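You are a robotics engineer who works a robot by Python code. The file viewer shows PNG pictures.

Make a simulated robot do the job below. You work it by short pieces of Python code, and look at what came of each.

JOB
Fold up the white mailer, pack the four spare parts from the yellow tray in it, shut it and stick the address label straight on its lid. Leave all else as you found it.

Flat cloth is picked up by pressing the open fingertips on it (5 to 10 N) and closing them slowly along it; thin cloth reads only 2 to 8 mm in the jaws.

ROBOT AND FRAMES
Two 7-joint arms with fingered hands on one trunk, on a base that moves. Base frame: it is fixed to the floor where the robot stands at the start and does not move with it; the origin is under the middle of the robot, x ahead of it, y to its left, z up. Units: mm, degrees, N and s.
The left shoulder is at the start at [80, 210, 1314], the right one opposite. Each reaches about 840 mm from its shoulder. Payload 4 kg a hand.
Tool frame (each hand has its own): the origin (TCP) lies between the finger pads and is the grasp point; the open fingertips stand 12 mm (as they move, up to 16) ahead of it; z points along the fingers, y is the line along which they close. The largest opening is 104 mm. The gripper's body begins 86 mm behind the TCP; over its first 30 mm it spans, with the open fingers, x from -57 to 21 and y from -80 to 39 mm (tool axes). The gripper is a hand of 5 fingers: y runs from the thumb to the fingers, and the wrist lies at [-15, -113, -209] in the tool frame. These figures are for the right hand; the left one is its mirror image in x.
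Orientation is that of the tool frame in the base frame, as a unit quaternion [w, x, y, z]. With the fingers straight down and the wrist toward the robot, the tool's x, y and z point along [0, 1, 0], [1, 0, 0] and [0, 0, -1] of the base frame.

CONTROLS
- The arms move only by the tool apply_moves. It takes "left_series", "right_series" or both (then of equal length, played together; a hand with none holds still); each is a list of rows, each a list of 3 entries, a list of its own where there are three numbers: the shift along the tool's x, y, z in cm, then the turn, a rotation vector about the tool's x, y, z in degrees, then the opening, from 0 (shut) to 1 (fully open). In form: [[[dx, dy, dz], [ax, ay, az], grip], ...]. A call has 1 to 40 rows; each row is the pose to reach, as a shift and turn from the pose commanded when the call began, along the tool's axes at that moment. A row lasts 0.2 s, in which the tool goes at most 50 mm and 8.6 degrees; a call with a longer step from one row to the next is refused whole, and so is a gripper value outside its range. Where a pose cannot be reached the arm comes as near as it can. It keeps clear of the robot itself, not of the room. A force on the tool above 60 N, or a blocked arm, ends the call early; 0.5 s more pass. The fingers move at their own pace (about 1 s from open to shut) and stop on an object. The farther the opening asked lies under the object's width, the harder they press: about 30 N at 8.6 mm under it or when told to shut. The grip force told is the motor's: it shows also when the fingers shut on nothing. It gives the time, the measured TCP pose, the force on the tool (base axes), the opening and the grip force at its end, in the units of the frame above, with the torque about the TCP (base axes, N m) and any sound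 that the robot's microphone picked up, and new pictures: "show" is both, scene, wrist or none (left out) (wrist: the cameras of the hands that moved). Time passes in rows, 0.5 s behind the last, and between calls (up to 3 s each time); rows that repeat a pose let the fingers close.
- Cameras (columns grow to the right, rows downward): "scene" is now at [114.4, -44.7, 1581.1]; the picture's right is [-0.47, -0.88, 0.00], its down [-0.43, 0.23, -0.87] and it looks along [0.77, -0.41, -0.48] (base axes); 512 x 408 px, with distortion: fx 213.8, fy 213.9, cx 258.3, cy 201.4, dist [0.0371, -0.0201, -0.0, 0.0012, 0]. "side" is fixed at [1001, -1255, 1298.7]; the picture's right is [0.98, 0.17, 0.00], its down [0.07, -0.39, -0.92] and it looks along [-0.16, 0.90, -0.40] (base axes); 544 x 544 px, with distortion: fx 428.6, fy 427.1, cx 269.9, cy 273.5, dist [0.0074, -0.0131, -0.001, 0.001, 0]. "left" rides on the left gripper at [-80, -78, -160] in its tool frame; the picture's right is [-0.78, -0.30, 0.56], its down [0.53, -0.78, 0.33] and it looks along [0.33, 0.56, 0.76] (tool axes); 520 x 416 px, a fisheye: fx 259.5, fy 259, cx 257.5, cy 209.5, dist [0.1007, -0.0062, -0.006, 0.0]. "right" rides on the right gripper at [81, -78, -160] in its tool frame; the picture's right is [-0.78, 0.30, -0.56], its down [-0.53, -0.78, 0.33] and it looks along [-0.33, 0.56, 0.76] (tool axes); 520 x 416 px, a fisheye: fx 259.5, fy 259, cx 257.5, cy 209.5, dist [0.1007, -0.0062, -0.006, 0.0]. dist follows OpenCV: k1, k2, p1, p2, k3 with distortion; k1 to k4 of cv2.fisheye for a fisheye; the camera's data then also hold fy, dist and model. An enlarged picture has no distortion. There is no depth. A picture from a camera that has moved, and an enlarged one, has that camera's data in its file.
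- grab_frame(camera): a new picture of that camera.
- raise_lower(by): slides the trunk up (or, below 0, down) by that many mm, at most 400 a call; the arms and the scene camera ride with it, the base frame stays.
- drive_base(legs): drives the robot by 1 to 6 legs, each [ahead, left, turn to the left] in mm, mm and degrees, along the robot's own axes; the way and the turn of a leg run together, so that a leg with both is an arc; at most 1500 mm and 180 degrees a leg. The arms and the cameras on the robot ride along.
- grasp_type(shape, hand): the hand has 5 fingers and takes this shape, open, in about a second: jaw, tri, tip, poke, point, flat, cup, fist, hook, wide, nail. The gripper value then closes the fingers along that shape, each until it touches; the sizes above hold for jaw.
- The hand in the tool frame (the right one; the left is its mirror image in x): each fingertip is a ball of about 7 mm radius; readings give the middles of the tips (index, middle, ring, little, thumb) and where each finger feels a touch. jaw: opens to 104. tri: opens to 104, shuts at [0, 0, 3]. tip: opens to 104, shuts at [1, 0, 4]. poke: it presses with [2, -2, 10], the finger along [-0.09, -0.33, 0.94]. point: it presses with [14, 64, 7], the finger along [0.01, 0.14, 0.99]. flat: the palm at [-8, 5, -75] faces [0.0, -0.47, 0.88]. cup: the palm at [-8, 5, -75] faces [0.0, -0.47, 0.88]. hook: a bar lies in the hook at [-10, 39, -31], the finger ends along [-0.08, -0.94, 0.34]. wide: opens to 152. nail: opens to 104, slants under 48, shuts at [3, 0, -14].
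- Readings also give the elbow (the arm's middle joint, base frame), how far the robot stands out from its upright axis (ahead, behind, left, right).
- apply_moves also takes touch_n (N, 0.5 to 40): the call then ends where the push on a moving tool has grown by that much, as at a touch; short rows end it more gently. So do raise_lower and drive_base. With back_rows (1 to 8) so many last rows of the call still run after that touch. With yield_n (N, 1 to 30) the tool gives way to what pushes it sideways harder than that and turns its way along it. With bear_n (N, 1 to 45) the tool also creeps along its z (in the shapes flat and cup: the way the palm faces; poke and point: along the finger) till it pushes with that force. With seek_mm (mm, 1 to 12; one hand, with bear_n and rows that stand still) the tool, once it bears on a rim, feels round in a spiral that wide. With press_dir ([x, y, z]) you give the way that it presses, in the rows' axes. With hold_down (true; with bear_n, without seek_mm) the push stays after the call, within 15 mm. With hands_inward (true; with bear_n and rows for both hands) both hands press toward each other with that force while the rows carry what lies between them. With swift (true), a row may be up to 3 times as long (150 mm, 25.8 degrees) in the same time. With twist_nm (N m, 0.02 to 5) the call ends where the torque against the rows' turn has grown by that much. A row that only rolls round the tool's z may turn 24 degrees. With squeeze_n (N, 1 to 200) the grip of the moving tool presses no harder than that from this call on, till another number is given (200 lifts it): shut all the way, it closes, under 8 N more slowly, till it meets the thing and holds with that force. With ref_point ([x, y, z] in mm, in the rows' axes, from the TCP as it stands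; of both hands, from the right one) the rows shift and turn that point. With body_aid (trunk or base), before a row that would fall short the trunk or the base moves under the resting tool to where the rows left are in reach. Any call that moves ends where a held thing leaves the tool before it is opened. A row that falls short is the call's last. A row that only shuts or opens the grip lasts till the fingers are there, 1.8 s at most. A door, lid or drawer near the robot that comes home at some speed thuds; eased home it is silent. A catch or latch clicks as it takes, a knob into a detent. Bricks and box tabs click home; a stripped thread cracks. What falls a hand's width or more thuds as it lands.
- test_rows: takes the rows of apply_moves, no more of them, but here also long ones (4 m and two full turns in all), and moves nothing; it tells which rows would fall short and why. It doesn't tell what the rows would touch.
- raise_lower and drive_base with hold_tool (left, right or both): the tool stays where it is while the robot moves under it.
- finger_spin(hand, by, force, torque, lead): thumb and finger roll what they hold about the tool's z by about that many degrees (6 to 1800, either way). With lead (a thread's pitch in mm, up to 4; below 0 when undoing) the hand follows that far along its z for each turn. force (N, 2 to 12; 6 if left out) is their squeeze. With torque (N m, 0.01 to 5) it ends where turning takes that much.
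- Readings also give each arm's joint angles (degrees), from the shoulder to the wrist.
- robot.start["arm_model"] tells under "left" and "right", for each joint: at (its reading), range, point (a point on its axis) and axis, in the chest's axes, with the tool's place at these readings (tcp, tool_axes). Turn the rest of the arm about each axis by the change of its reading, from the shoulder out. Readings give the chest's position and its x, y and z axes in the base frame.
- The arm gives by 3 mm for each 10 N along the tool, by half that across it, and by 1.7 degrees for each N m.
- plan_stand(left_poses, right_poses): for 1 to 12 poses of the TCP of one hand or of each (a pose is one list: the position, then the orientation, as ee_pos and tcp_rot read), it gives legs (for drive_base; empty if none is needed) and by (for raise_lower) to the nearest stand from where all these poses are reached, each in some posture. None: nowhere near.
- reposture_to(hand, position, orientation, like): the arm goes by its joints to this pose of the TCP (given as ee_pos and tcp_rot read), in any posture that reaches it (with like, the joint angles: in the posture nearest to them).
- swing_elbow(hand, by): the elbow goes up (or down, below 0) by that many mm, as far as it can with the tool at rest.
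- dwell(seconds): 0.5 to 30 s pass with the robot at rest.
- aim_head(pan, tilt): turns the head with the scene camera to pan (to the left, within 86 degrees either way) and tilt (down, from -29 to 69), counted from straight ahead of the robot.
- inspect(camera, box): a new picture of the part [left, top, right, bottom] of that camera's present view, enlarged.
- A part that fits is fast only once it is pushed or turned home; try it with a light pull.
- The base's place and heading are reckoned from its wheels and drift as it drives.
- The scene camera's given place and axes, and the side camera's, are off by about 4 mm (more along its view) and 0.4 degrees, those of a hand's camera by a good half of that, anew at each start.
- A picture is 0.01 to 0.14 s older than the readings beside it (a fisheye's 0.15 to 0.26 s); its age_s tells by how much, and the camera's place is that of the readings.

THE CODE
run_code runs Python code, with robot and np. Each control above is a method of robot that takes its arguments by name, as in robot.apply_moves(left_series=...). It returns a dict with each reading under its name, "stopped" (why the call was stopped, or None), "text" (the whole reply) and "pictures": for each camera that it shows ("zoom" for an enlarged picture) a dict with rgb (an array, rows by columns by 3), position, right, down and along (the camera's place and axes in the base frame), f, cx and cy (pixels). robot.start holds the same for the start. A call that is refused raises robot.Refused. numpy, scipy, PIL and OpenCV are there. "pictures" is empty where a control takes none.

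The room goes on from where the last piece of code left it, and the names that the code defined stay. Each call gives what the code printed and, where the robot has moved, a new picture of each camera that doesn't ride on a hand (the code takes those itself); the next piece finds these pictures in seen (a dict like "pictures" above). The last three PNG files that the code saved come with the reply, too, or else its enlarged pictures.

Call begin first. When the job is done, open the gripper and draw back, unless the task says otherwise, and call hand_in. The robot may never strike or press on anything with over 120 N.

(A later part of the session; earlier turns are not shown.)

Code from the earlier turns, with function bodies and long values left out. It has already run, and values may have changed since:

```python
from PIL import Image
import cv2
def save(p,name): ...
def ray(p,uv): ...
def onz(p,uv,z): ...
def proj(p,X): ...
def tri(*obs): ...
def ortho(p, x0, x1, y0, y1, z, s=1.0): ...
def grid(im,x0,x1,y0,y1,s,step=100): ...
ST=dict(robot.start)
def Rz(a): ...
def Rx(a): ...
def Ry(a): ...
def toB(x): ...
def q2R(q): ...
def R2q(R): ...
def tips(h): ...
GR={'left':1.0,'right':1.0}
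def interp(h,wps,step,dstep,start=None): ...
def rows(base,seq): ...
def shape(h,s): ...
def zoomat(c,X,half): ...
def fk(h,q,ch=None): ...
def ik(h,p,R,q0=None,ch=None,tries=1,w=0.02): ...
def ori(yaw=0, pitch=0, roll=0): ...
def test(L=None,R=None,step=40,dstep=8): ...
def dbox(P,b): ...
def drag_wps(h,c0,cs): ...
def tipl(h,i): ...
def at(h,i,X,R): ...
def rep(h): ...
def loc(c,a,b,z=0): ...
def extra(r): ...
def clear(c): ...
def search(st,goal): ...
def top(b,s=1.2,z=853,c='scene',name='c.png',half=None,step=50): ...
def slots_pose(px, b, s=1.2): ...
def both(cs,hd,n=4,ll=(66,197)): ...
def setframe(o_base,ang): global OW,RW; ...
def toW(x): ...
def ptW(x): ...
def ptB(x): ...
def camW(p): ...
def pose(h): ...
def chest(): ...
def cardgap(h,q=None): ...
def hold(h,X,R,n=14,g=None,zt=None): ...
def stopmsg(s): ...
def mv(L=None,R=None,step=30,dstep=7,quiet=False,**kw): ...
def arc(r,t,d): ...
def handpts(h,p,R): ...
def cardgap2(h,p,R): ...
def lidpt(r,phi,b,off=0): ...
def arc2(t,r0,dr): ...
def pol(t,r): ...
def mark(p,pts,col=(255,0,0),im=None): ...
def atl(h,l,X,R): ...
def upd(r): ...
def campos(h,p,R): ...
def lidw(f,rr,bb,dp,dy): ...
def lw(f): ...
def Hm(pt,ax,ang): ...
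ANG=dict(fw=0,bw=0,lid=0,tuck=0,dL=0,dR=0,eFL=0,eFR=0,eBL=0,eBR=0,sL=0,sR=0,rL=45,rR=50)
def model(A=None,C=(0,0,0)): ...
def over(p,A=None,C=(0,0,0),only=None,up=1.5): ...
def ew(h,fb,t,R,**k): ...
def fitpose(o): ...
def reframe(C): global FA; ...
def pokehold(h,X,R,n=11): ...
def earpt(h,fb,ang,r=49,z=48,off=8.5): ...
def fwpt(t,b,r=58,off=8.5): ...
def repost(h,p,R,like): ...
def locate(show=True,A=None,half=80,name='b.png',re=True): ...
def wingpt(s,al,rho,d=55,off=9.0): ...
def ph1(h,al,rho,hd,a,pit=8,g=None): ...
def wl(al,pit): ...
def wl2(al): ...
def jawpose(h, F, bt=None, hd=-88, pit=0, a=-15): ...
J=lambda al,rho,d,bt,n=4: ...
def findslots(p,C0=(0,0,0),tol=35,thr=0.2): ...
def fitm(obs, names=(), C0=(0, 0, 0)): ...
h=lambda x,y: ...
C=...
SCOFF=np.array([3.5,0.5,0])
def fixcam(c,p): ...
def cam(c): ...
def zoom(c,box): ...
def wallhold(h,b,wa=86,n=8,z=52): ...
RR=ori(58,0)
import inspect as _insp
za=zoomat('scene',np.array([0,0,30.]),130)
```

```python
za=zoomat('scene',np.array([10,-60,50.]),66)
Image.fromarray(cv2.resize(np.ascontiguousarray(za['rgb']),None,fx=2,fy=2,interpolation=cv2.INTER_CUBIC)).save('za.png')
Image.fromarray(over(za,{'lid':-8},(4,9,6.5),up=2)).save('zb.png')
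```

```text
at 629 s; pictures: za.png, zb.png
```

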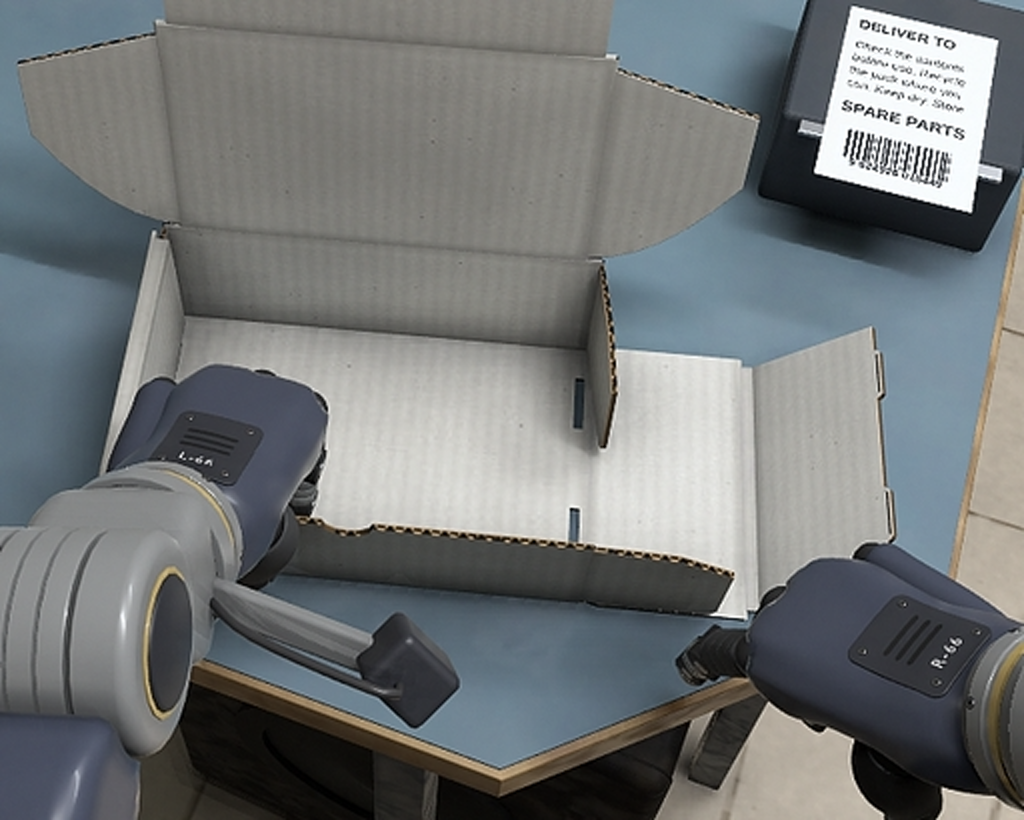

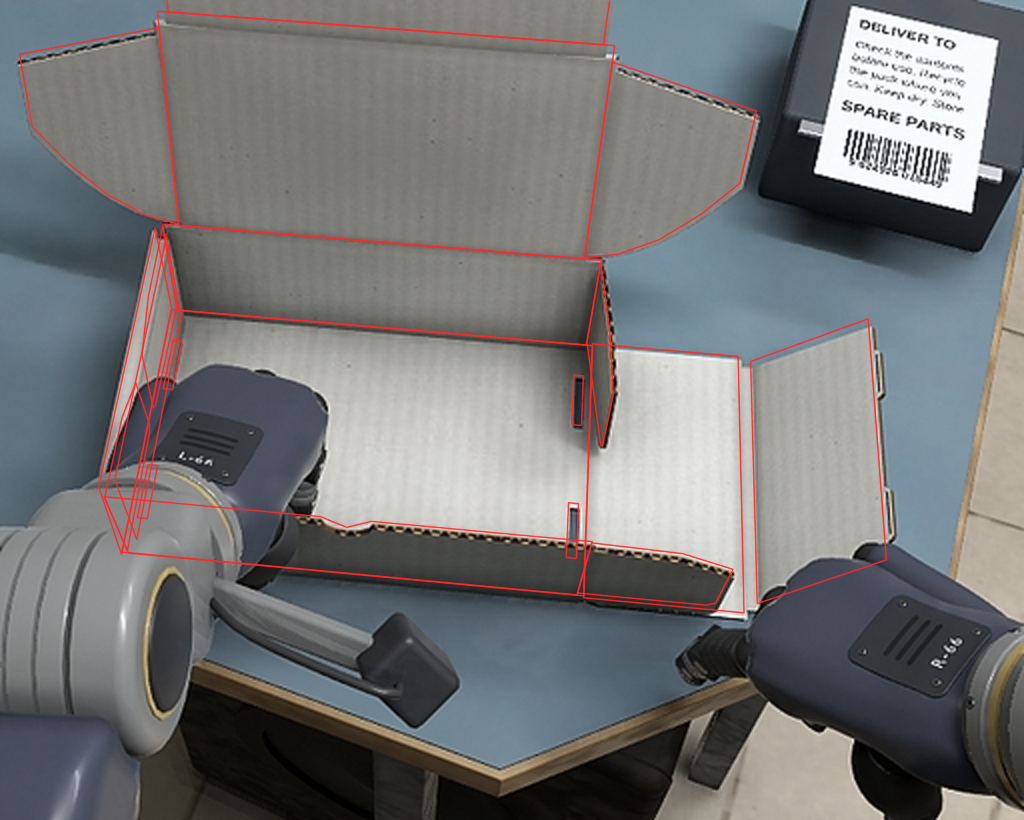

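```python
reframe((2.3,8.6,6.5)); ANG['lid']=-6
print(rep('left')); print(rep('right'))
RR=ori(58,0)
print(tips('right')[0], earpt('right','F',-5,r=49,z=46))
mv(R=[ew('right','F',-12,RR,r=49,z=46)],step=10)
for a0,a1 in((-12,30),(30,60),(60,95),(95,130)):
    r=mv(R=[ew('right','F',t,RR,r=49,z=46) for t in np.linspace(a0,a1,6)[1:]])
    f=np.linalg.norm(ST['right_force']) if 'right_force' in ST else None
    print(a1,f)
    if r['stopped'] or (f and f>5): break
za=zoomat('scene',np.array([10,-60,50.]),66)
Image.fromarray(over(za,{'eFR':a1},up=2)).save('zb.png')
print([k for k in ST])
```

```text
L p=[-70.2  30.4  49.1] F=[ 0.2 -1.   7.5] op=0.4 idx=[-64.7  24.9  45.7] th=[-77.3  31.4  46.3] q=[52, -23, -58, 101, -11, -47, -14]
R p=[-143.4 -192.3   54.2] F=[-0.3 -0.  -0.1] op=89.5 idx=[-111.4 -152.4   50.6] th=[-175.9 -232.9   50.8] q=[5, -22, 7, 112, 35, -71, -63]
[-111.4 -152.4   50.6] [ -83.  -153.8   46. ]
  ex {'lT': 'IMRT'}
R p=[-114.8 -195.2   50. ] F=[-0.2  0.4 -0.2] op=89.5 idx=[ -88.  -151.7   46.6] th=[-142.1 -239.5   46.4] q=[4, -13, 10, 106, 36, -78, -69] err=1.1/0.4
  ex {'lT': 'IMRT', 'rT': 'I'}
R p=[ -79.9 -195.    48.4] F=[-1.6  0.4  0.1] op=90.8 idx=[ -53.1 -152.7   44.7] th=[-107.6 -239.1   44.9] q=[3, -6, 10, 100, 35, -79, -68] err=1.3/0.2
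30 None
  ex {'lT': 'IMRT', 'rT': 'I'}
R p=[ -59.6 -180.2   49.8] F=[-1.1 -0.2  0.5] op=89.0 idx=[ -31.6 -136.4   45.4] th=[ -87.3 -224.2   46.3] q=[2, -3, 9, 98, 34, -78, -65] err=0.9/0.3
60 None
  ex {'lT': 'IMRT', 'rT': 'I'}
R p=[ -48.5 -153.7   50.4] F=[-0.2 -0.6 -1.1] op=88.3 idx=[ -22.2 -110.4   45.7] th=[ -75.8 -197.9   46.9] q=[-1, 0, 6, 96, 32, -76, -60] err=0.2/0.3
95 None
  ex {'lT': 'IMRT', 'rT': 'I'}
R p=[ -53.9 -124.1   51.4] F=[ 0.5 -1.3 -0.2] op=90.2 idx=[-27.4 -80.9  46.9] th=[ -81.3 -168.3   47.7] q=[-4, -2, 3, 97, 30, -72, -55] err=0.8/0.5
130 None
['stopped', 'text', 't', 'left_ee_pos', 'left_tcp_rot', 'left_contact_force', 'left_ft_torque', 'left_opening', 'left_gripper_force', 'left_shape', 'left_fingertips', 'left_joint angles', 'left_elbow', 'right_ee_pos', 'right_tcp_rot', 'right_contact_force', 'right_ft_torque', 'right_opening', 'right_gripper_force', 'right_shape', 'right_fingertips', 'right_joint angles', 'right_elbow', 'trunk travel left (down, up)', 'robot x, y, heading', 'stands out', 'chest position', 'chest axes', 'head pan, tilt', 'pictures', 'arm_model', 'left hand out of reach, approached as far as the arm can', "left joints allow a turn about the tool's z of", "right joints allow a turn about the tool's z of", 'stopped in row 7 (right hand)', 'left_mean force', 'right_mean force', 'stopped in row 10 (right hand)', 'stopped in row 9 (right hand)', 'stopped in row 6 (left hand)', 'left_still pressing with', 'stopped in row 6 (right hand)', 'stopped in row 12 (right hand)', 'stopped in row 8 (left hand)', 'right_still pressing with', 'stopped in row 7 (left hand)', 'stopped in row 8 (right hand)', 'right hand out of reach, approached as far as the arm can', 'stopped in row 11 (left hand)', 'stopped in row 14 (right hand)', 'stopped in row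 11 (right hand)', 'stopped in row 5 (right hand)', 'heard', 'left_touch', 'right_touch']
at 636 s; pictures: scene, side, zb.png
```

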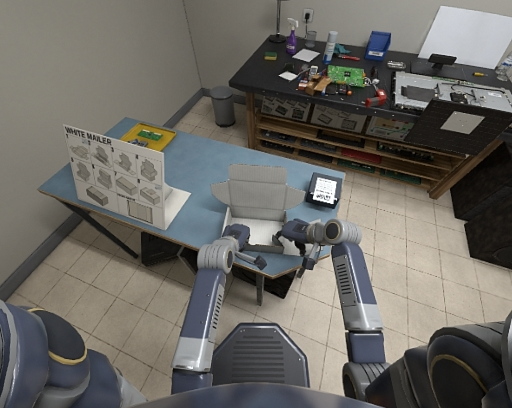

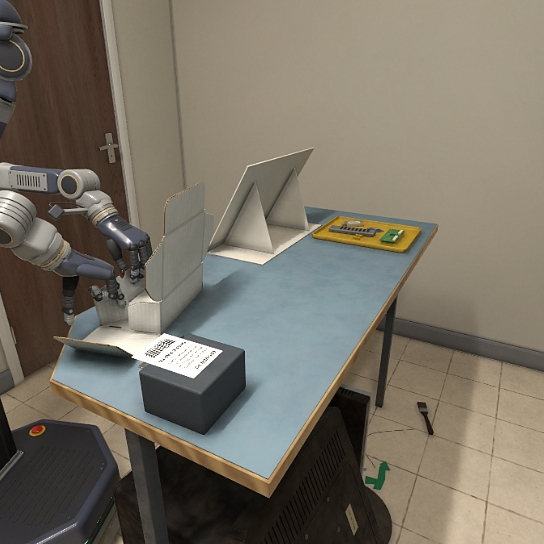

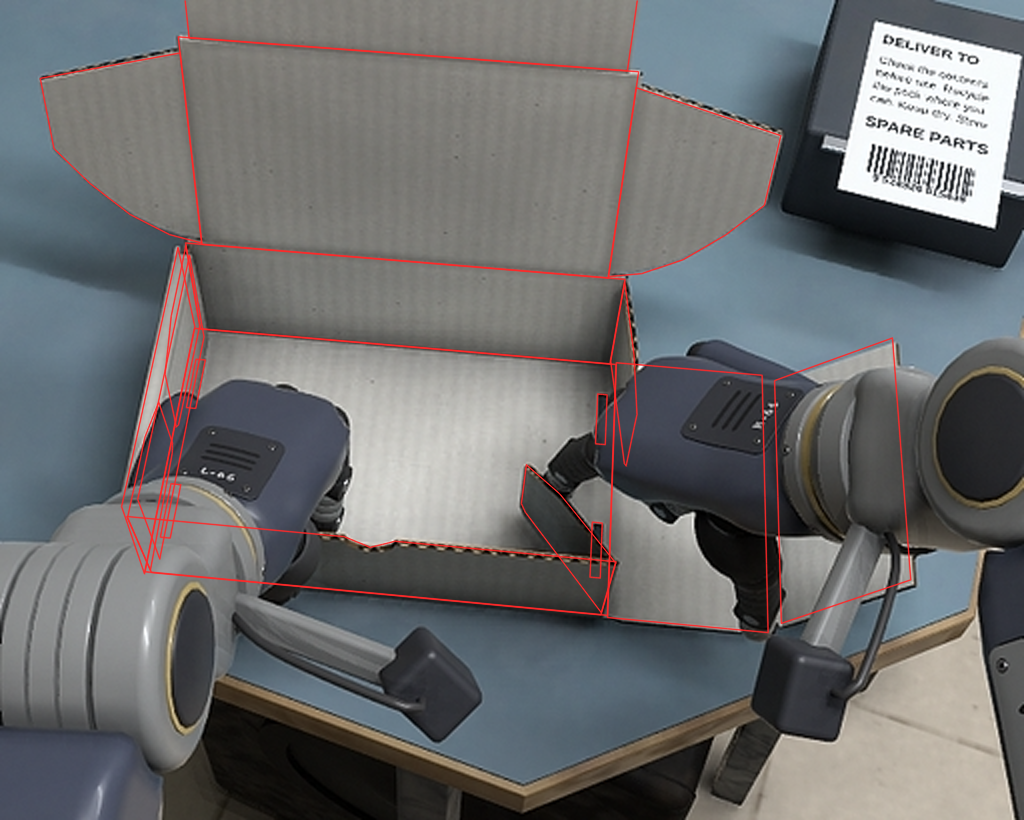

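```python
mv(R=[ew('right','F',t,RR,r=49,z=46) for t in (120,110,100,90,80,72)],quiet=True)
p,_=pose('right'); mv(R=[(p+[0,-15,70],RR,None)],step=20)
p,_=pose('right'); mv(R=[(p+[-20,-70,20],RR,None)],step=25)
za=zoomat('scene',np.array([10,-90,40.]),60)
Image.fromarray(over(za,{'eFR':88},up=2)).save('zb.png')
```

```text
ex {'lT': 'IMRT'}
R p=[ -52.8 -187.7  122.2] F=[-0.1 -0.3  0.4] op=89.4 idx=[ -26.5 -144.5  117.3] th=[ -80.2 -231.9  118.9] q=[3, 3, 9, 107, 32, -92, -59] err=1.4/0.4
  ex {'lT': 'IMRT'}
R p=[ -72.3 -256.3  140.9] F=[ 0.2 -0.7 -0.4] op=89.4 idx=[ -46.  -213.1  136.2] th=[ -99.6 -300.5  137.4] q=[12, 4, 17, 110, 36, -104, -69] err=2.0/0.4
at 640 s; pictures: scene, side, zb.png
```

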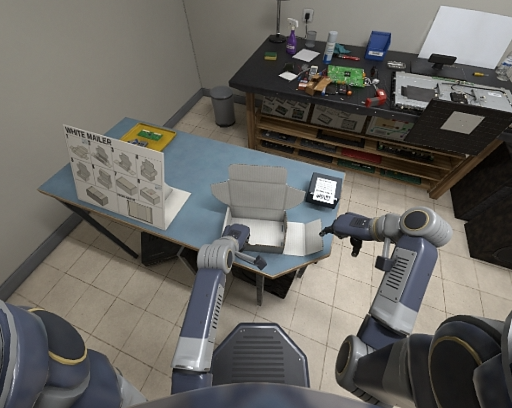

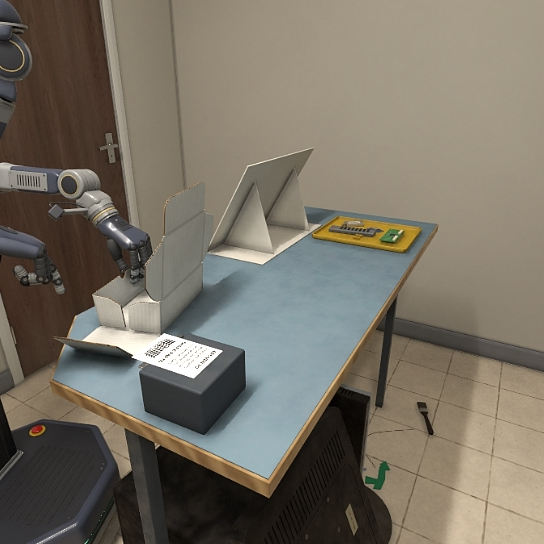

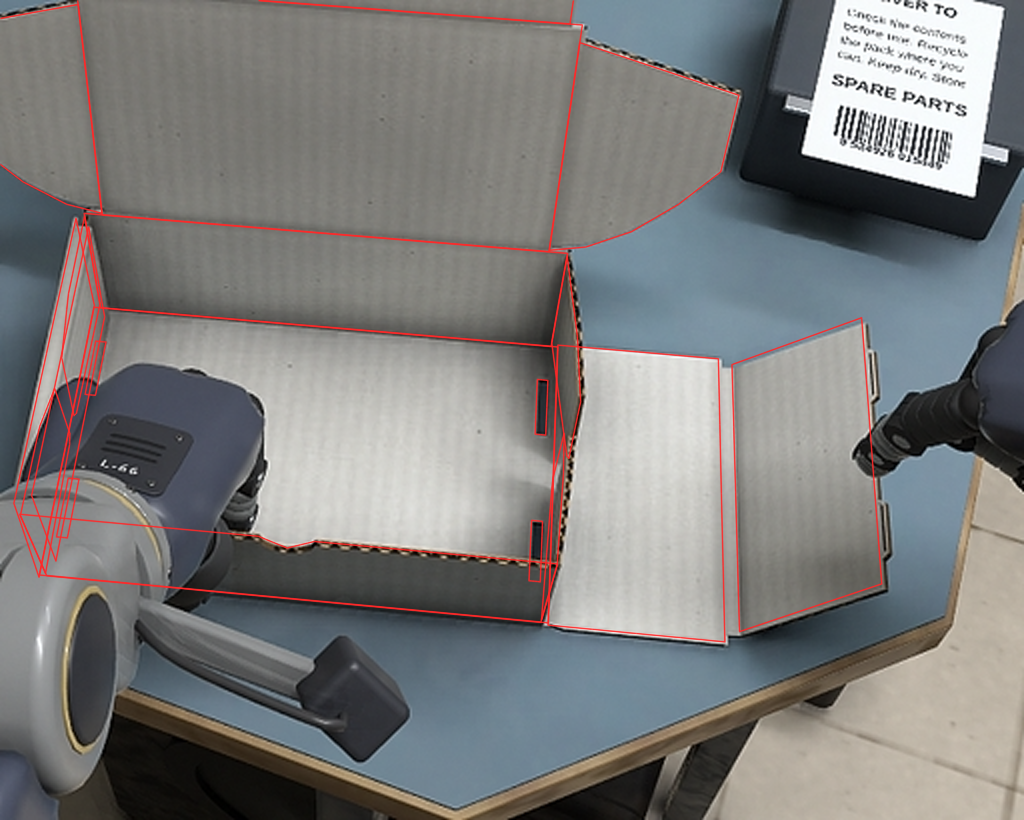

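```python
ANG['eFR']=88
def wr(al,pit=0):
    w=wl(al,pit); p=w[0].copy(); p[1]*=-1
    return (p,ori(84,pit))+tuple(w[2:])
print([np.round(wr(a)[0]) for a in (0,20,40,60,82)])
R0=ori(84,0)
print(test(R=[(np.array([-18,-209,120.]),R0,0.88),(np.array([-18,-209,42.]),R0,0.88),(np.array([-18,-189,46.]),R0,0)]+[wr(a) for a in (20,40,60,82)]))
```

```text
[array([ -18., -188.,   45.]), array([ -18., -183.,   70.]), array([ -18., -171.,   93.]), array([ -18., -151.,  109.]), array([ -18., -124.,  118.])]
every row is in reach
right fingertips at the last pose, as now bent (base frame): [[589.0, -542.0, 964.0], [588.0, -598.0, 1015.0], [603.0, -604.0, 1023.0], [614.0, -607.0, 1030.0], [570.0, -643.0, 966.0]]
None
at 640 s; pictures: scene, side
```

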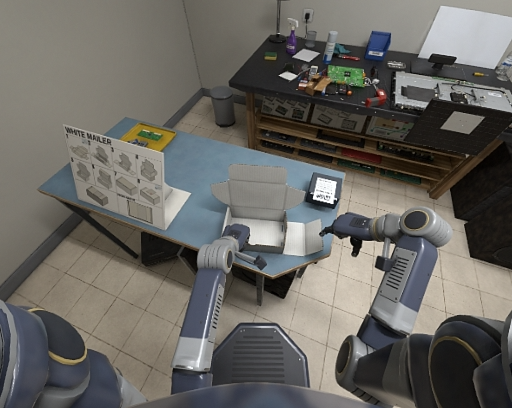

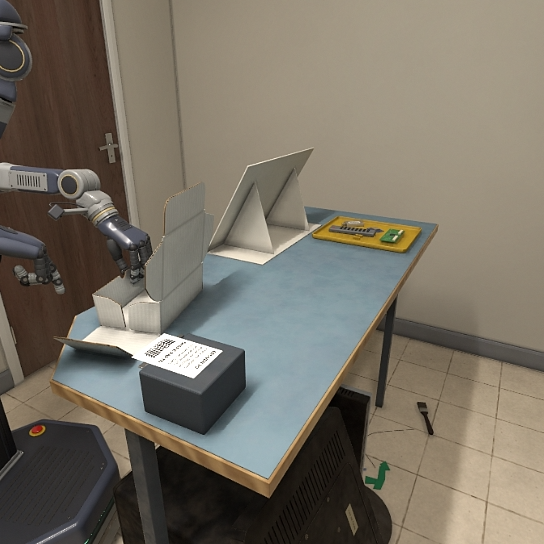

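```python
shape('right','jaw')
mv(R=[(np.array([-18,-209,125.]),R0,0.88)],quiet=True)
r=mv(R=[(np.array([-18,-209,42.]),R0,0.88)],step=10,touch_n=4)
if not r['stopped']:
    r=mv(R=[(np.array([-18,-189,46.]),R0,0.12,7),(None,None,0,2),(None,None,0,3)],squeeze_n=12)
za=zoomat('scene',np.array([10,-90,40.]),66)
Image.fromarray(over(za,{'rR':90},only=['floor','sR','rR','fw'],up=2)).save('zb.png')
save(cam('right'),'zr.png'); print(rep('left'))
```

```text
ex {'lT': 'IMRT'}
R p=[ -17.1 -209.5   41. ] F=[-0.5  0.3  0.2] op=91.4 idx=[ -17.  -155.6   36.6] th=[ -23.2 -262.4   37.8] q=[8, 16, 10, 77, 34, -95, -93] err=1.5/0.5
  ex {'lT': 'IMRT', 'rT': 'IMT'}
R p=[ -18.4 -188.1   48.1] F=[-1.3 -0.4  1.2] op=1.4 idx=[ -24.3 -192.5   47.5] th=[ -20.6 -205.7   46.3] q=[6, 15, 8, 79, 35, -94, -90] err=2.3/0.4
L p=[-68.9  33.2  49.1] F=[0.3 0.2 8.3] op=0.2 idx=[-65.7  24.9  45.7] th=[-75.8  33.6  46.6] q=[52, -23, -58, 101, -11, -47, -14]
at 650 s; pictures: scene, side, zb.png, zr.png
```

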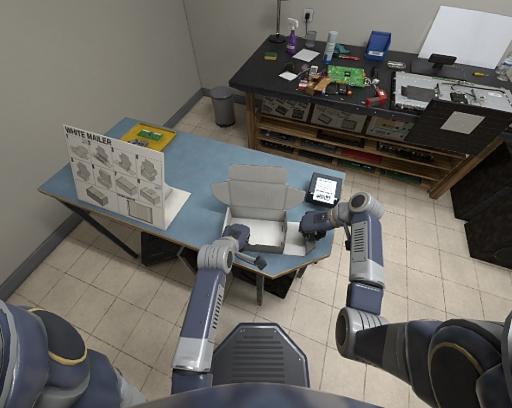

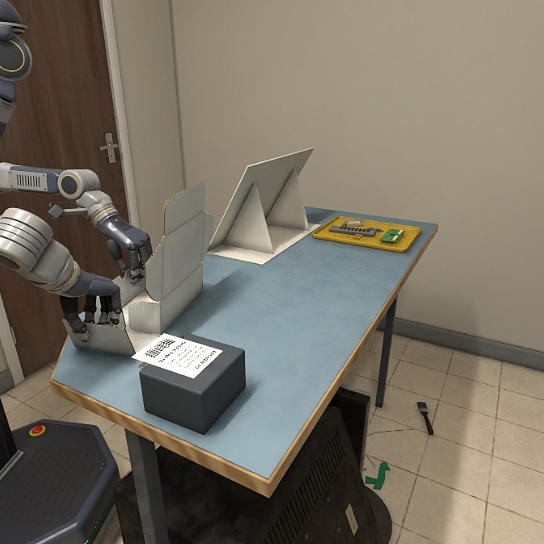

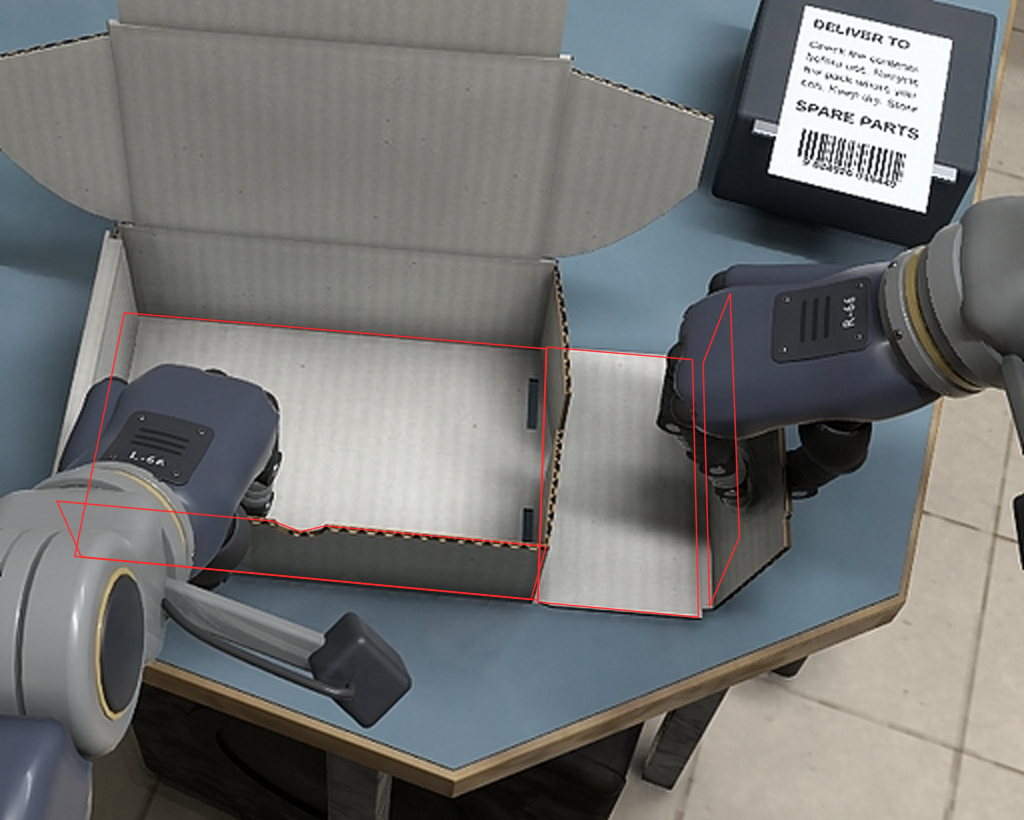

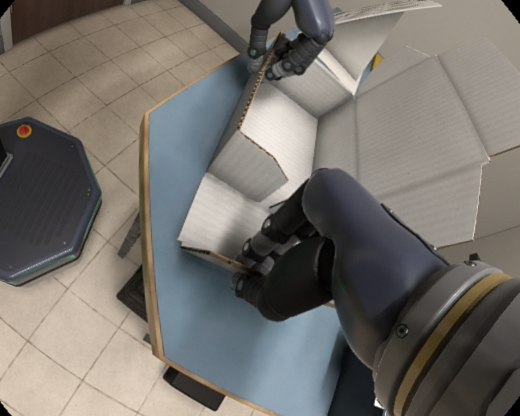

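```python
def F(h): return np.linalg.norm(ST[h+'_contact_force'])
for seg in ((8,16,24,32),(40,48,56,64),(70,76,82)):
    r=mv(R=[wr(a) for a in seg])
    print(rep('left'))
    if r['stopped'] or F('right')>9: break
za=zoomat('scene',np.array([10,-90,40.]),66)
Image.fromarray(over(za,{'sR':seg[-1],'rR':8},only=['floor','sR','rR','fw'],up=2)).save('zb.png')
save(cam('right'),'zr.png')
```

```text
ex {'lT': 'IMRT', 'rT': 'IMRT'}
R p=[ -17.4 -176.1   83.8] F=[-1.1  0.2 -1.6] op=1.1 idx=[ -22.6 -180.    81.8] th=[ -19.7 -193.4   81.4] q=[5, 16, 8, 85, 35, -98, -84] err=0.9/0.5
L p=[-68.9  33.3  49.2] F=[-0.3  0.4  8.5] op=0.2 idx=[-65.7  25.   45.8] th=[-75.8  33.7  46.7] q=[52, -23, -58, 101, -11, -47, -14]
  ex {'lT': 'IMRT', 'rT': 'IMRLT'}
R p=[ -19.2 -146.4  111.3] F=[ 0.4 -0.4 -3.5] op=1.2 idx=[ -24.5 -150.3  109.3] th=[ -21.7 -163.6  108.9] q=[1, 17, 6, 88, 36, -100, -77] err=1.3/0.3
L p=[-68.7  32.2  50.5] F=[-0.3  1.4  8.9] op=0.5 idx=[-65.4  23.9  47.1] th=[-75.5  32.6  48. ] q=[52, -23, -58, 101, -11, -47, -13]
  ex {'lT': 'IMRT', 'rT': 'IMRLT'}
R p=[ -16.9 -124.7  118.1] F=[-1.  -1.  -3.2] op=1.1 idx=[ -22.2 -128.9  117.6] th=[ -18.8 -143.2  116. ] q=[-1, 18, 5, 89, 36, -98, -73] err=1.3/0.4
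L p=[-67.9  31.9  49.6] F=[ 1.2 -0.   7.6] op=0.5 idx=[-62.6  24.   46. ] th=[-74.8  32.3  47.1] q=[52, -23, -58, 101, -11, -47, -14]
at 654 s; pictures: scene, side, zb.png, zr.png
```

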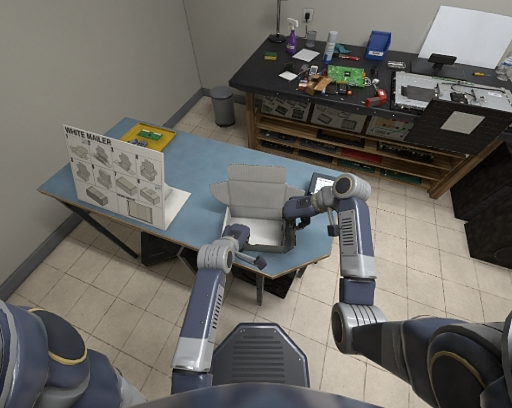

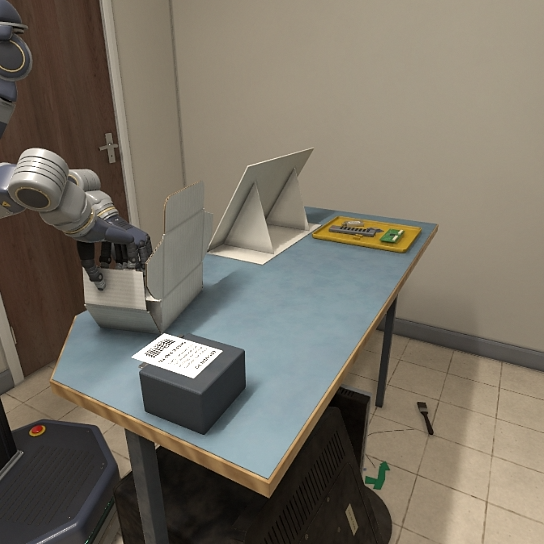

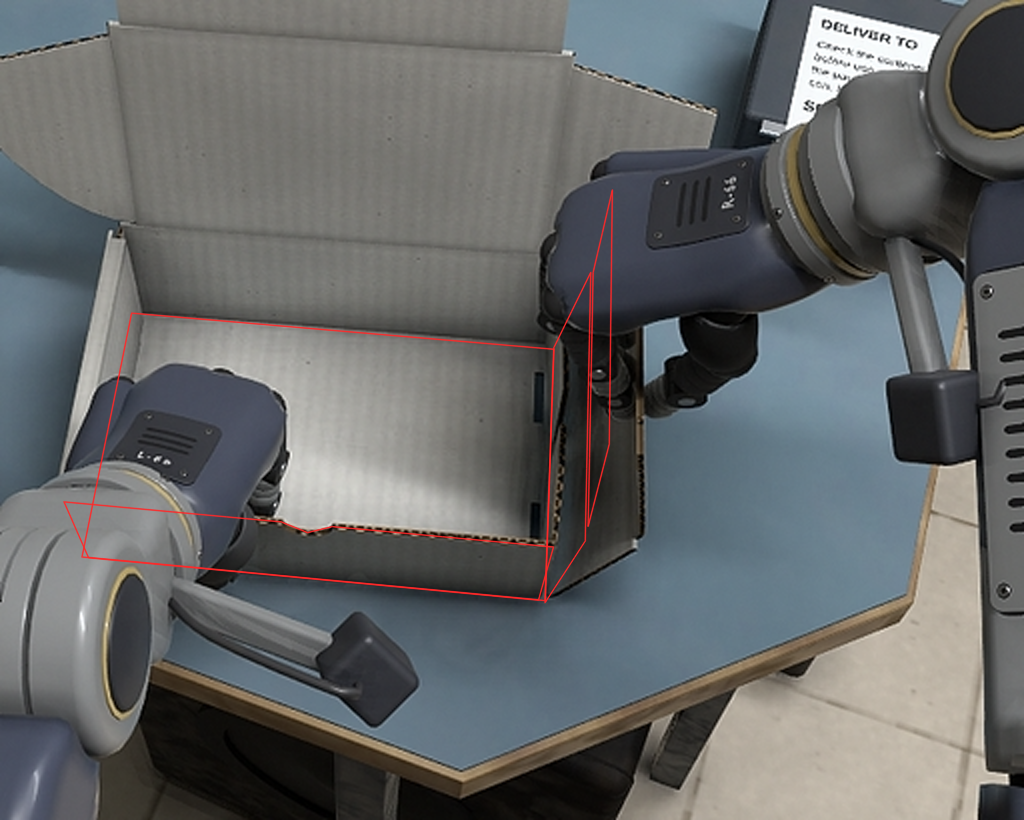

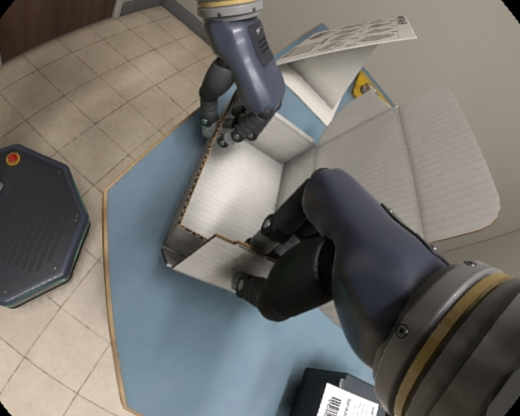

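```python
r=mv(R=[(np.array([-17,-114,123.]),R0),(np.array([-17,-105,126.]),R0)],step=6)
za=zoomat('scene',np.array([10,-90,40.]),66)
Image.fromarray(over(za,{'sR':80,'rR':12},only=['floor','sR','rR','fw'],up=2)).save('za.png')
# release while going back outward
r=mv(R=[(np.array([-17,-135,116.]),R0,0),(np.array([-17,-160,108.]),R0,0.55,4),(np.array([-17,-170,112.]),R0,0.8,3),(np.array([-17,-175,165.]),R0,0.8)],step=12)
r=mv(R=[(np.array([-30,-290,165.]),R0,0.8)])
za=zoomat('scene',np.array([10,-90,40.]),66)
Image.fromarray(over(za,{'sR':40,'rR':48},only=['floor','sR','rR','fw','bw','eBR','eFR'],up=2)).save('zb.png')
save(cam('right'),'zr.png')
```

```text
ex {'lT': 'IMRT', 'rT': 'IMRLT'}
R p=[ -16.5 -105.   124.7] F=[-0.8 -2.1 -3.2] op=0.9 idx=[ -21.7 -109.2  124.2] th=[ -18.2 -123.6  122.8] q=[-4, 19, 3, 89, 35, -98, -70] err=1.4/0.4
  ex {'lT': 'IMRT'}
R p=[ -17.5 -176.1  166.7] F=[ 0.1 -0.4 -0.3] op=83.2 idx=[ -18.1 -127.7  163. ] th=[ -23.3 -225.1  162.6] q=[5, 22, 7, 94, 37, -111, -75] err=2.1/0.4
  ex {'lT': 'IMRT'}
R p=[ -29.2 -288.9  164.1] F=[ 0.3  0.6 -0.4] op=83.3 idx=[ -30.4 -240.5  160.3] th=[ -34.5 -338.8  161. ] q=[41, 25, -17, 90, 49, -115, -83] err=1.6/0.5
at 660 s; pictures: scene, side, za.png, zb.png, zr.png
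```

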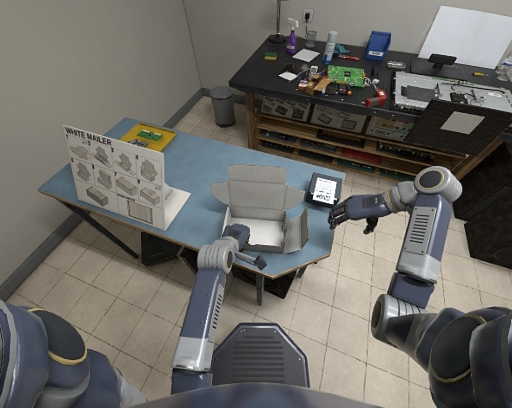

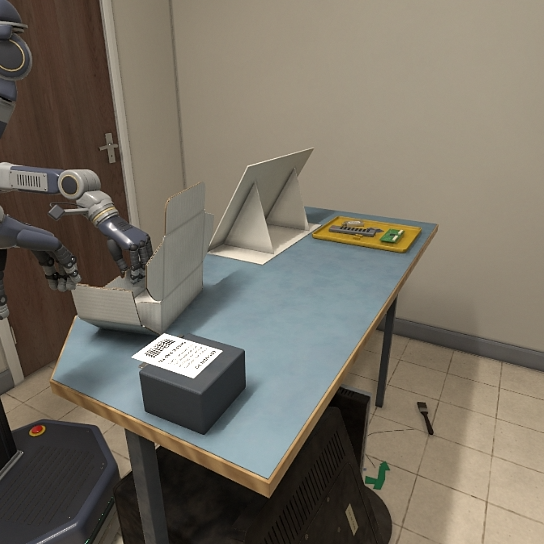

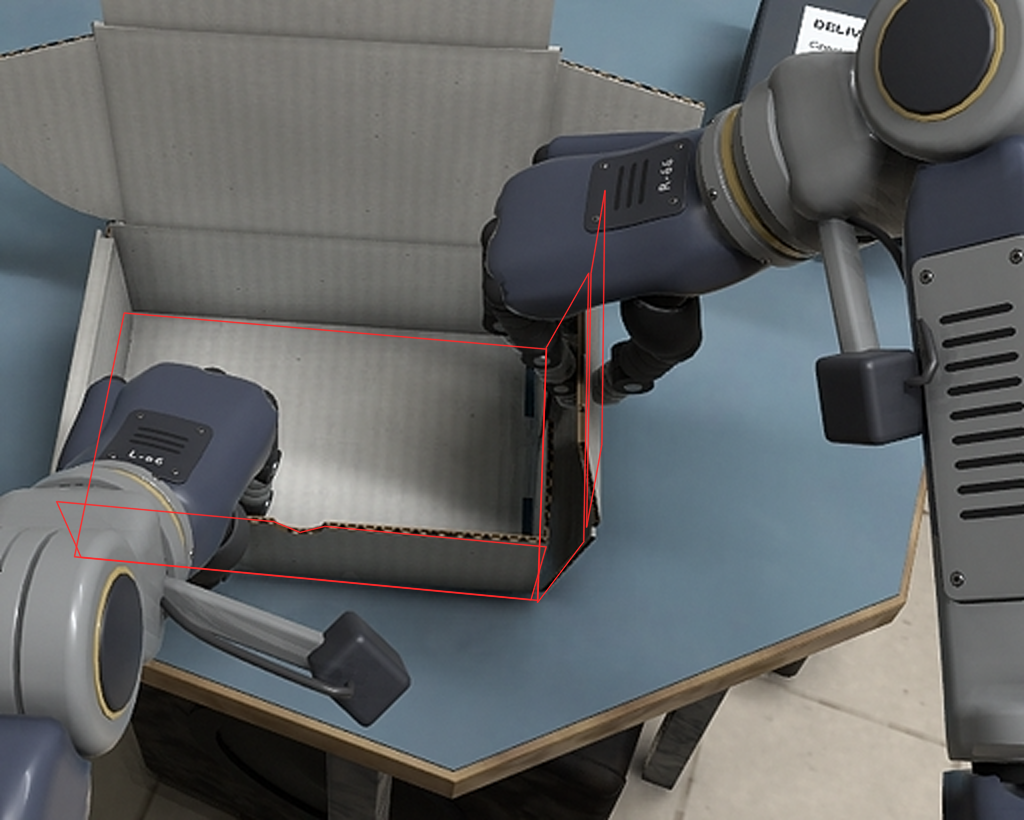

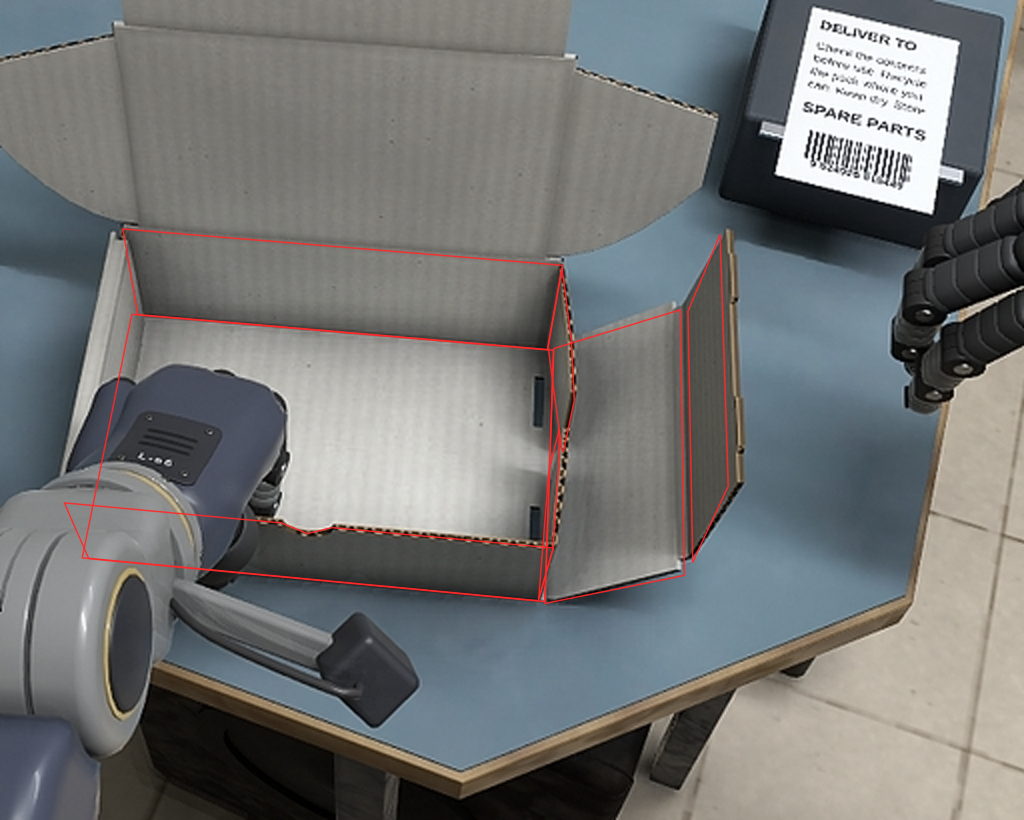

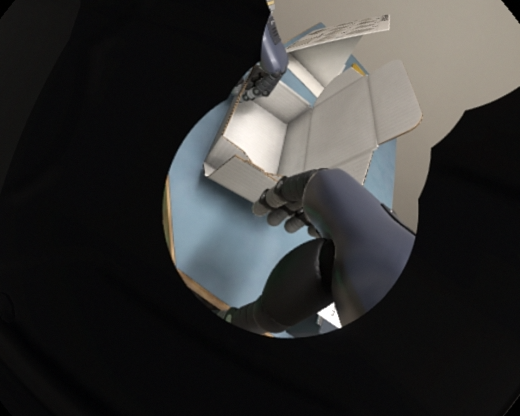

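```python
ANG['sR']=43; ANG['rR']=42
def jp(al,rho,d=50,bt=None,pit=0,a=-15,off=9): return jawpose('right',wingpt(-1,al,rho,d,off),bt,hd=-88,pit=pit,a=a)
w0=jp(43,42,50,pit=12,off=30); print(w0[0])
S1=[jp(43,42,50,pit=12),jp(52,56,50,pit=12),jp(64,72,50,pit=10),jp(75,86,50,pit=6),jp(83,98,50,bt=175,pit=3)]
for w in S1: print(w[0].round(),w[2])
test(R=[w0]+S1)
mv(R=[(w0[0]+[0,-10,25],w0[1],1.0),w0],step=15)
for w in S1:
    r=mv(R=[w],step=8)
    if r['stopped'] or F('right')>8: break
print(rep('left'))
za=zoomat('scene',np.array([10,-70,40.]),60)
Image.fromarray(over(za,{'sR':83,'rR':98},only=['floor','sR','rR','fw','bw'],up=2)).save('zb.png')
save(cam('right'),'zr.png'); save(cam('left'),'zl.png')
```

```text
[ -11.1 -258.8   96.2]
[ -11. -238.   98.] 1.0
[ -11. -207.  108.] 1.0
[ -11. -170.  109.] 1.0
[ -11. -140.  101.] 1.0
[ -11. -120.   89.] 0.9283331521522596
every row is in reach
right fingertips at the last pose, as now bent (base frame): [[586.0, -540.0, 937.0], [603.0, -542.0, 937.0], [620.0, -543.0, 941.0], [634.0, -545.0, 956.0], [581.0, -638.0, 933.0]]
  ex {'lT': 'IMRT'}
R p=[ -11.7 -259.4   97.3] F=[0.7 0.9 0.1] op=104.1 idx=[ -15.  -200.8  107.1] th=[ -14.1 -316.9   83. ] q=[39, 24, -16, 72, 55, -105, -97] err=1.4/0.2
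  ex {'lT': 'IMRT'}
R p=[ -10.8 -235.8   97.9] F=[ 0.7 -0.   0.1] op=104.1 idx=[ -14.1 -177.1  107.6] th=[ -13.2 -293.3   83.7] q=[37, 22, -16, 74, 55, -104, -94] err=2.1/0.4
  ex {'lT': 'IMRT', 'rT': 'I'}
R p=[ -10.5 -207.8  107.2] F=[-0.  -0.8  0.6] op=103.7 idx=[ -14.6 -150.4  116.5] th=[ -12.6 -265.1   92.5] q=[33, 22, -17, 77, 56, -102, -90] err=0.8/0.6
  ex {'lT': 'IMRT', 'rT': 'M'}
R p=[ -10.8 -170.9  109. ] F=[-0.2 -1.3 -0.6] op=101.6 idx=[ -15.8 -112.1  116.6] th=[ -13.3 -228.7   96.3] q=[29, 20, -19, 81, 54, -98, -84] err=1.3/0.3
  ex {'lT': 'IMRT', 'rT': 'M'}
R p=[ -11.5 -139.3  101. ] F=[-0.4 -0.4  1.8] op=101.6 idx=[-16.6 -80.1 104.1] th=[ -13.4 -197.6   93.4] q=[24, 19, -22, 82, 50, -94, -79] err=0.9/0.4
  ex {'lT': 'IMRT', 'rT': 'M'}
R p=[ -10.7 -119.8   90.2] F=[-0.6 -0.3  2. ] op=96.3 idx=[-15.3 -64.2  90.1] th=[ -12.4 -175.6   84.2] q=[21, 20, -24, 81, 47, -91, -77] err=1.6/0.3
L p=[-67.4  31.7  49.1] F=[ 1.3 -0.6  8.3] op=0.5 idx=[-63.1  24.1  45.6] th=[-73.7  32.1  46.6] q=[52, -23, -58, 100, -11, -47, -13]
at 668 s; pictures: scene, side, zb.png, zr.png, zl.png
```

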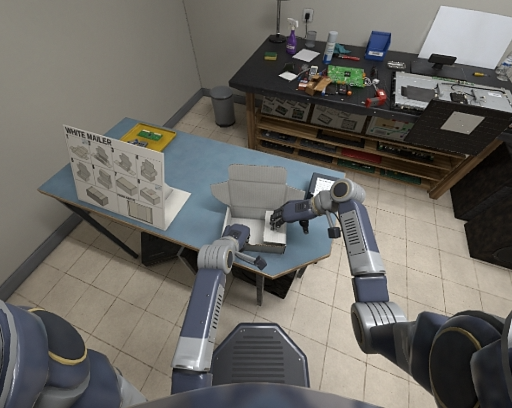

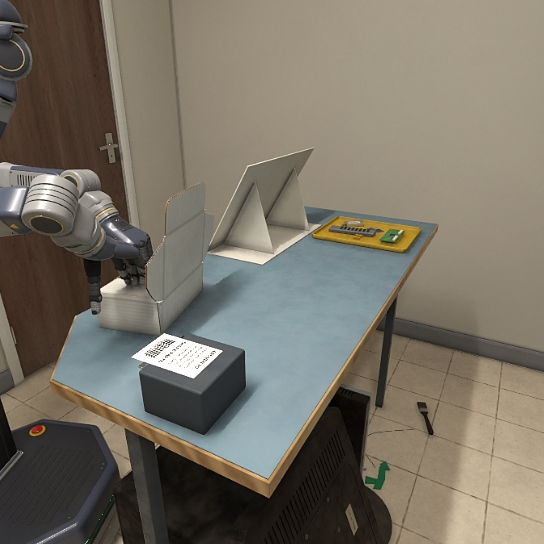

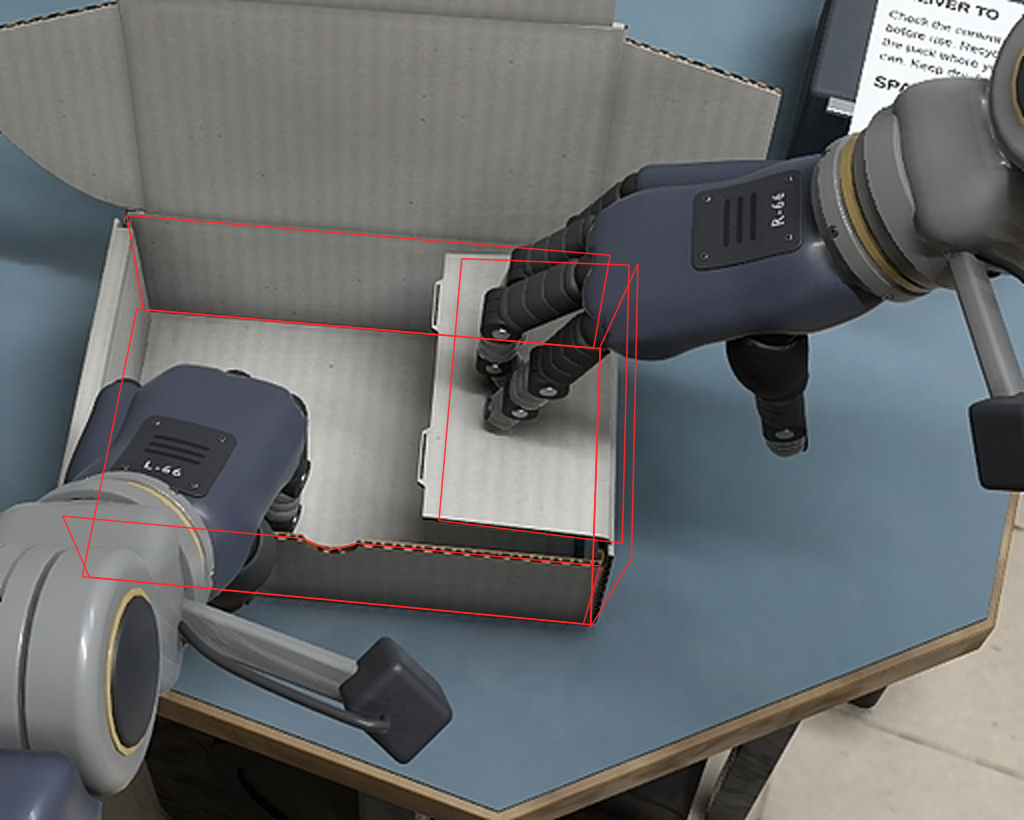

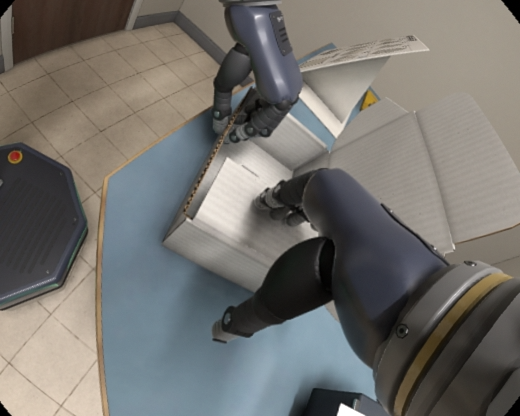

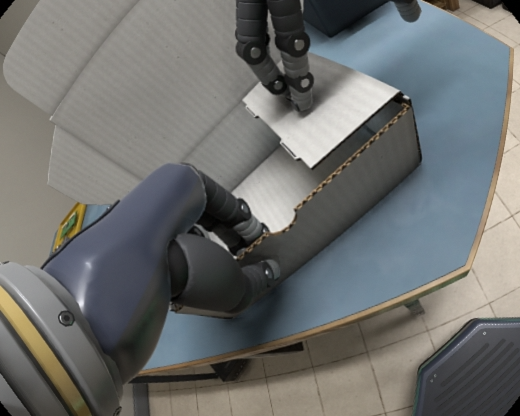

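```python
S2=[jp(87,110,51,bt=148),jp(88,120,52,bt=140),jp(88,127,53,bt=130),jp(89,134,54,bt=122),jp(90,143,55,bt=120),jp(90,152,56,bt=120)]
for w in S2:
    r=mv(R=[w],step=5)
    if r['stopped'] or F('right')>8: break
print(rep('left'))
za=zoomat('scene',np.array([10,-70,40.]),50)
Image.fromarray(over(za,{'sR':90,'rR':152},only=['sR','rR'],up=2)).save('zb.png')
save(cam('right'),'zr.png'); save(zoomat('left',np.array([-30,-95,60.]),80),'zl.png')
```

```text
ex {'lT': 'IMRT', 'rT': 'M'}
R p=[ -10.7 -104.2   73.8] F=[0.5 0.4 1.3] op=78.1 idx=[-14.3 -57.4  70.1] th=[ -12.8 -150.    71.6] q=[18, 20, -25, 79, 44, -87, -73] err=3.5/0.2
  ex {'lT': 'IMRT', 'rT': 'M'}
R p=[-11.  -98.1  67.2] F=[0.5 1.  2.1] op=60.2 idx=[-16.2 -60.1  62.6] th=[ -12.2 -132.    64.4] q=[17, 20, -26, 78, 44, -85, -73] err=1.2/0.2
  ex {'lT': 'IMRT', 'rT': 'M'}
R p=[-10.8 -92.7  58.9] F=[-0.5  0.4  2. ] op=55.7 idx=[-15.2 -58.   53.6] th=[ -12.2 -127.7   55.8] q=[16, 20, -26, 76, 44, -84, -74] err=1.3/0.2
  ex {'lT': 'IMRT', 'rT': 'IM'}
R p=[-10.7 -90.9  51.7] F=[0.1 0.5 1.7] op=47.6 idx=[-16.2 -59.2  47.6] th=[ -10.8 -120.6   48.6] q=[16, 20, -26, 75, 44, -83, -75] err=0.7/0.5
  ex {'lT': 'IMRT', 'rT': 'IRT'}
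R p=[ -8.5 -92.1  41.9] F=[ 0.1 -0.8  2.5] op=40.0 idx=[-13.2 -67.6  38.8] th=[  -9.6 -117.2   40. ] q=[16, 20, -26, 73, 44, -81, -76] err=1.9/0.2
  ex {'lT': 'IMRT', 'rT': 'IRT'}
R p=[-10.6 -94.8  35.9] F=[ 0.7 -1.   3. ] op=34.9 idx=[-15.9 -70.9  32.2] th=[ -10.2 -117.    32.4] q=[16, 19, -26, 73, 44, -81, -77] err=0.8/0.1
L p=[-69.   31.7  49.9] F=[ 0.6 -0.3  6.7] op=0.6 idx=[-64.7  24.1  46.4] th=[-76.3  31.7  47.1] q=[52, -23, -58, 100, -11, -47, -13]
at 675 s; pictures: scene, side, zb.png, zr.png, zl.png
```

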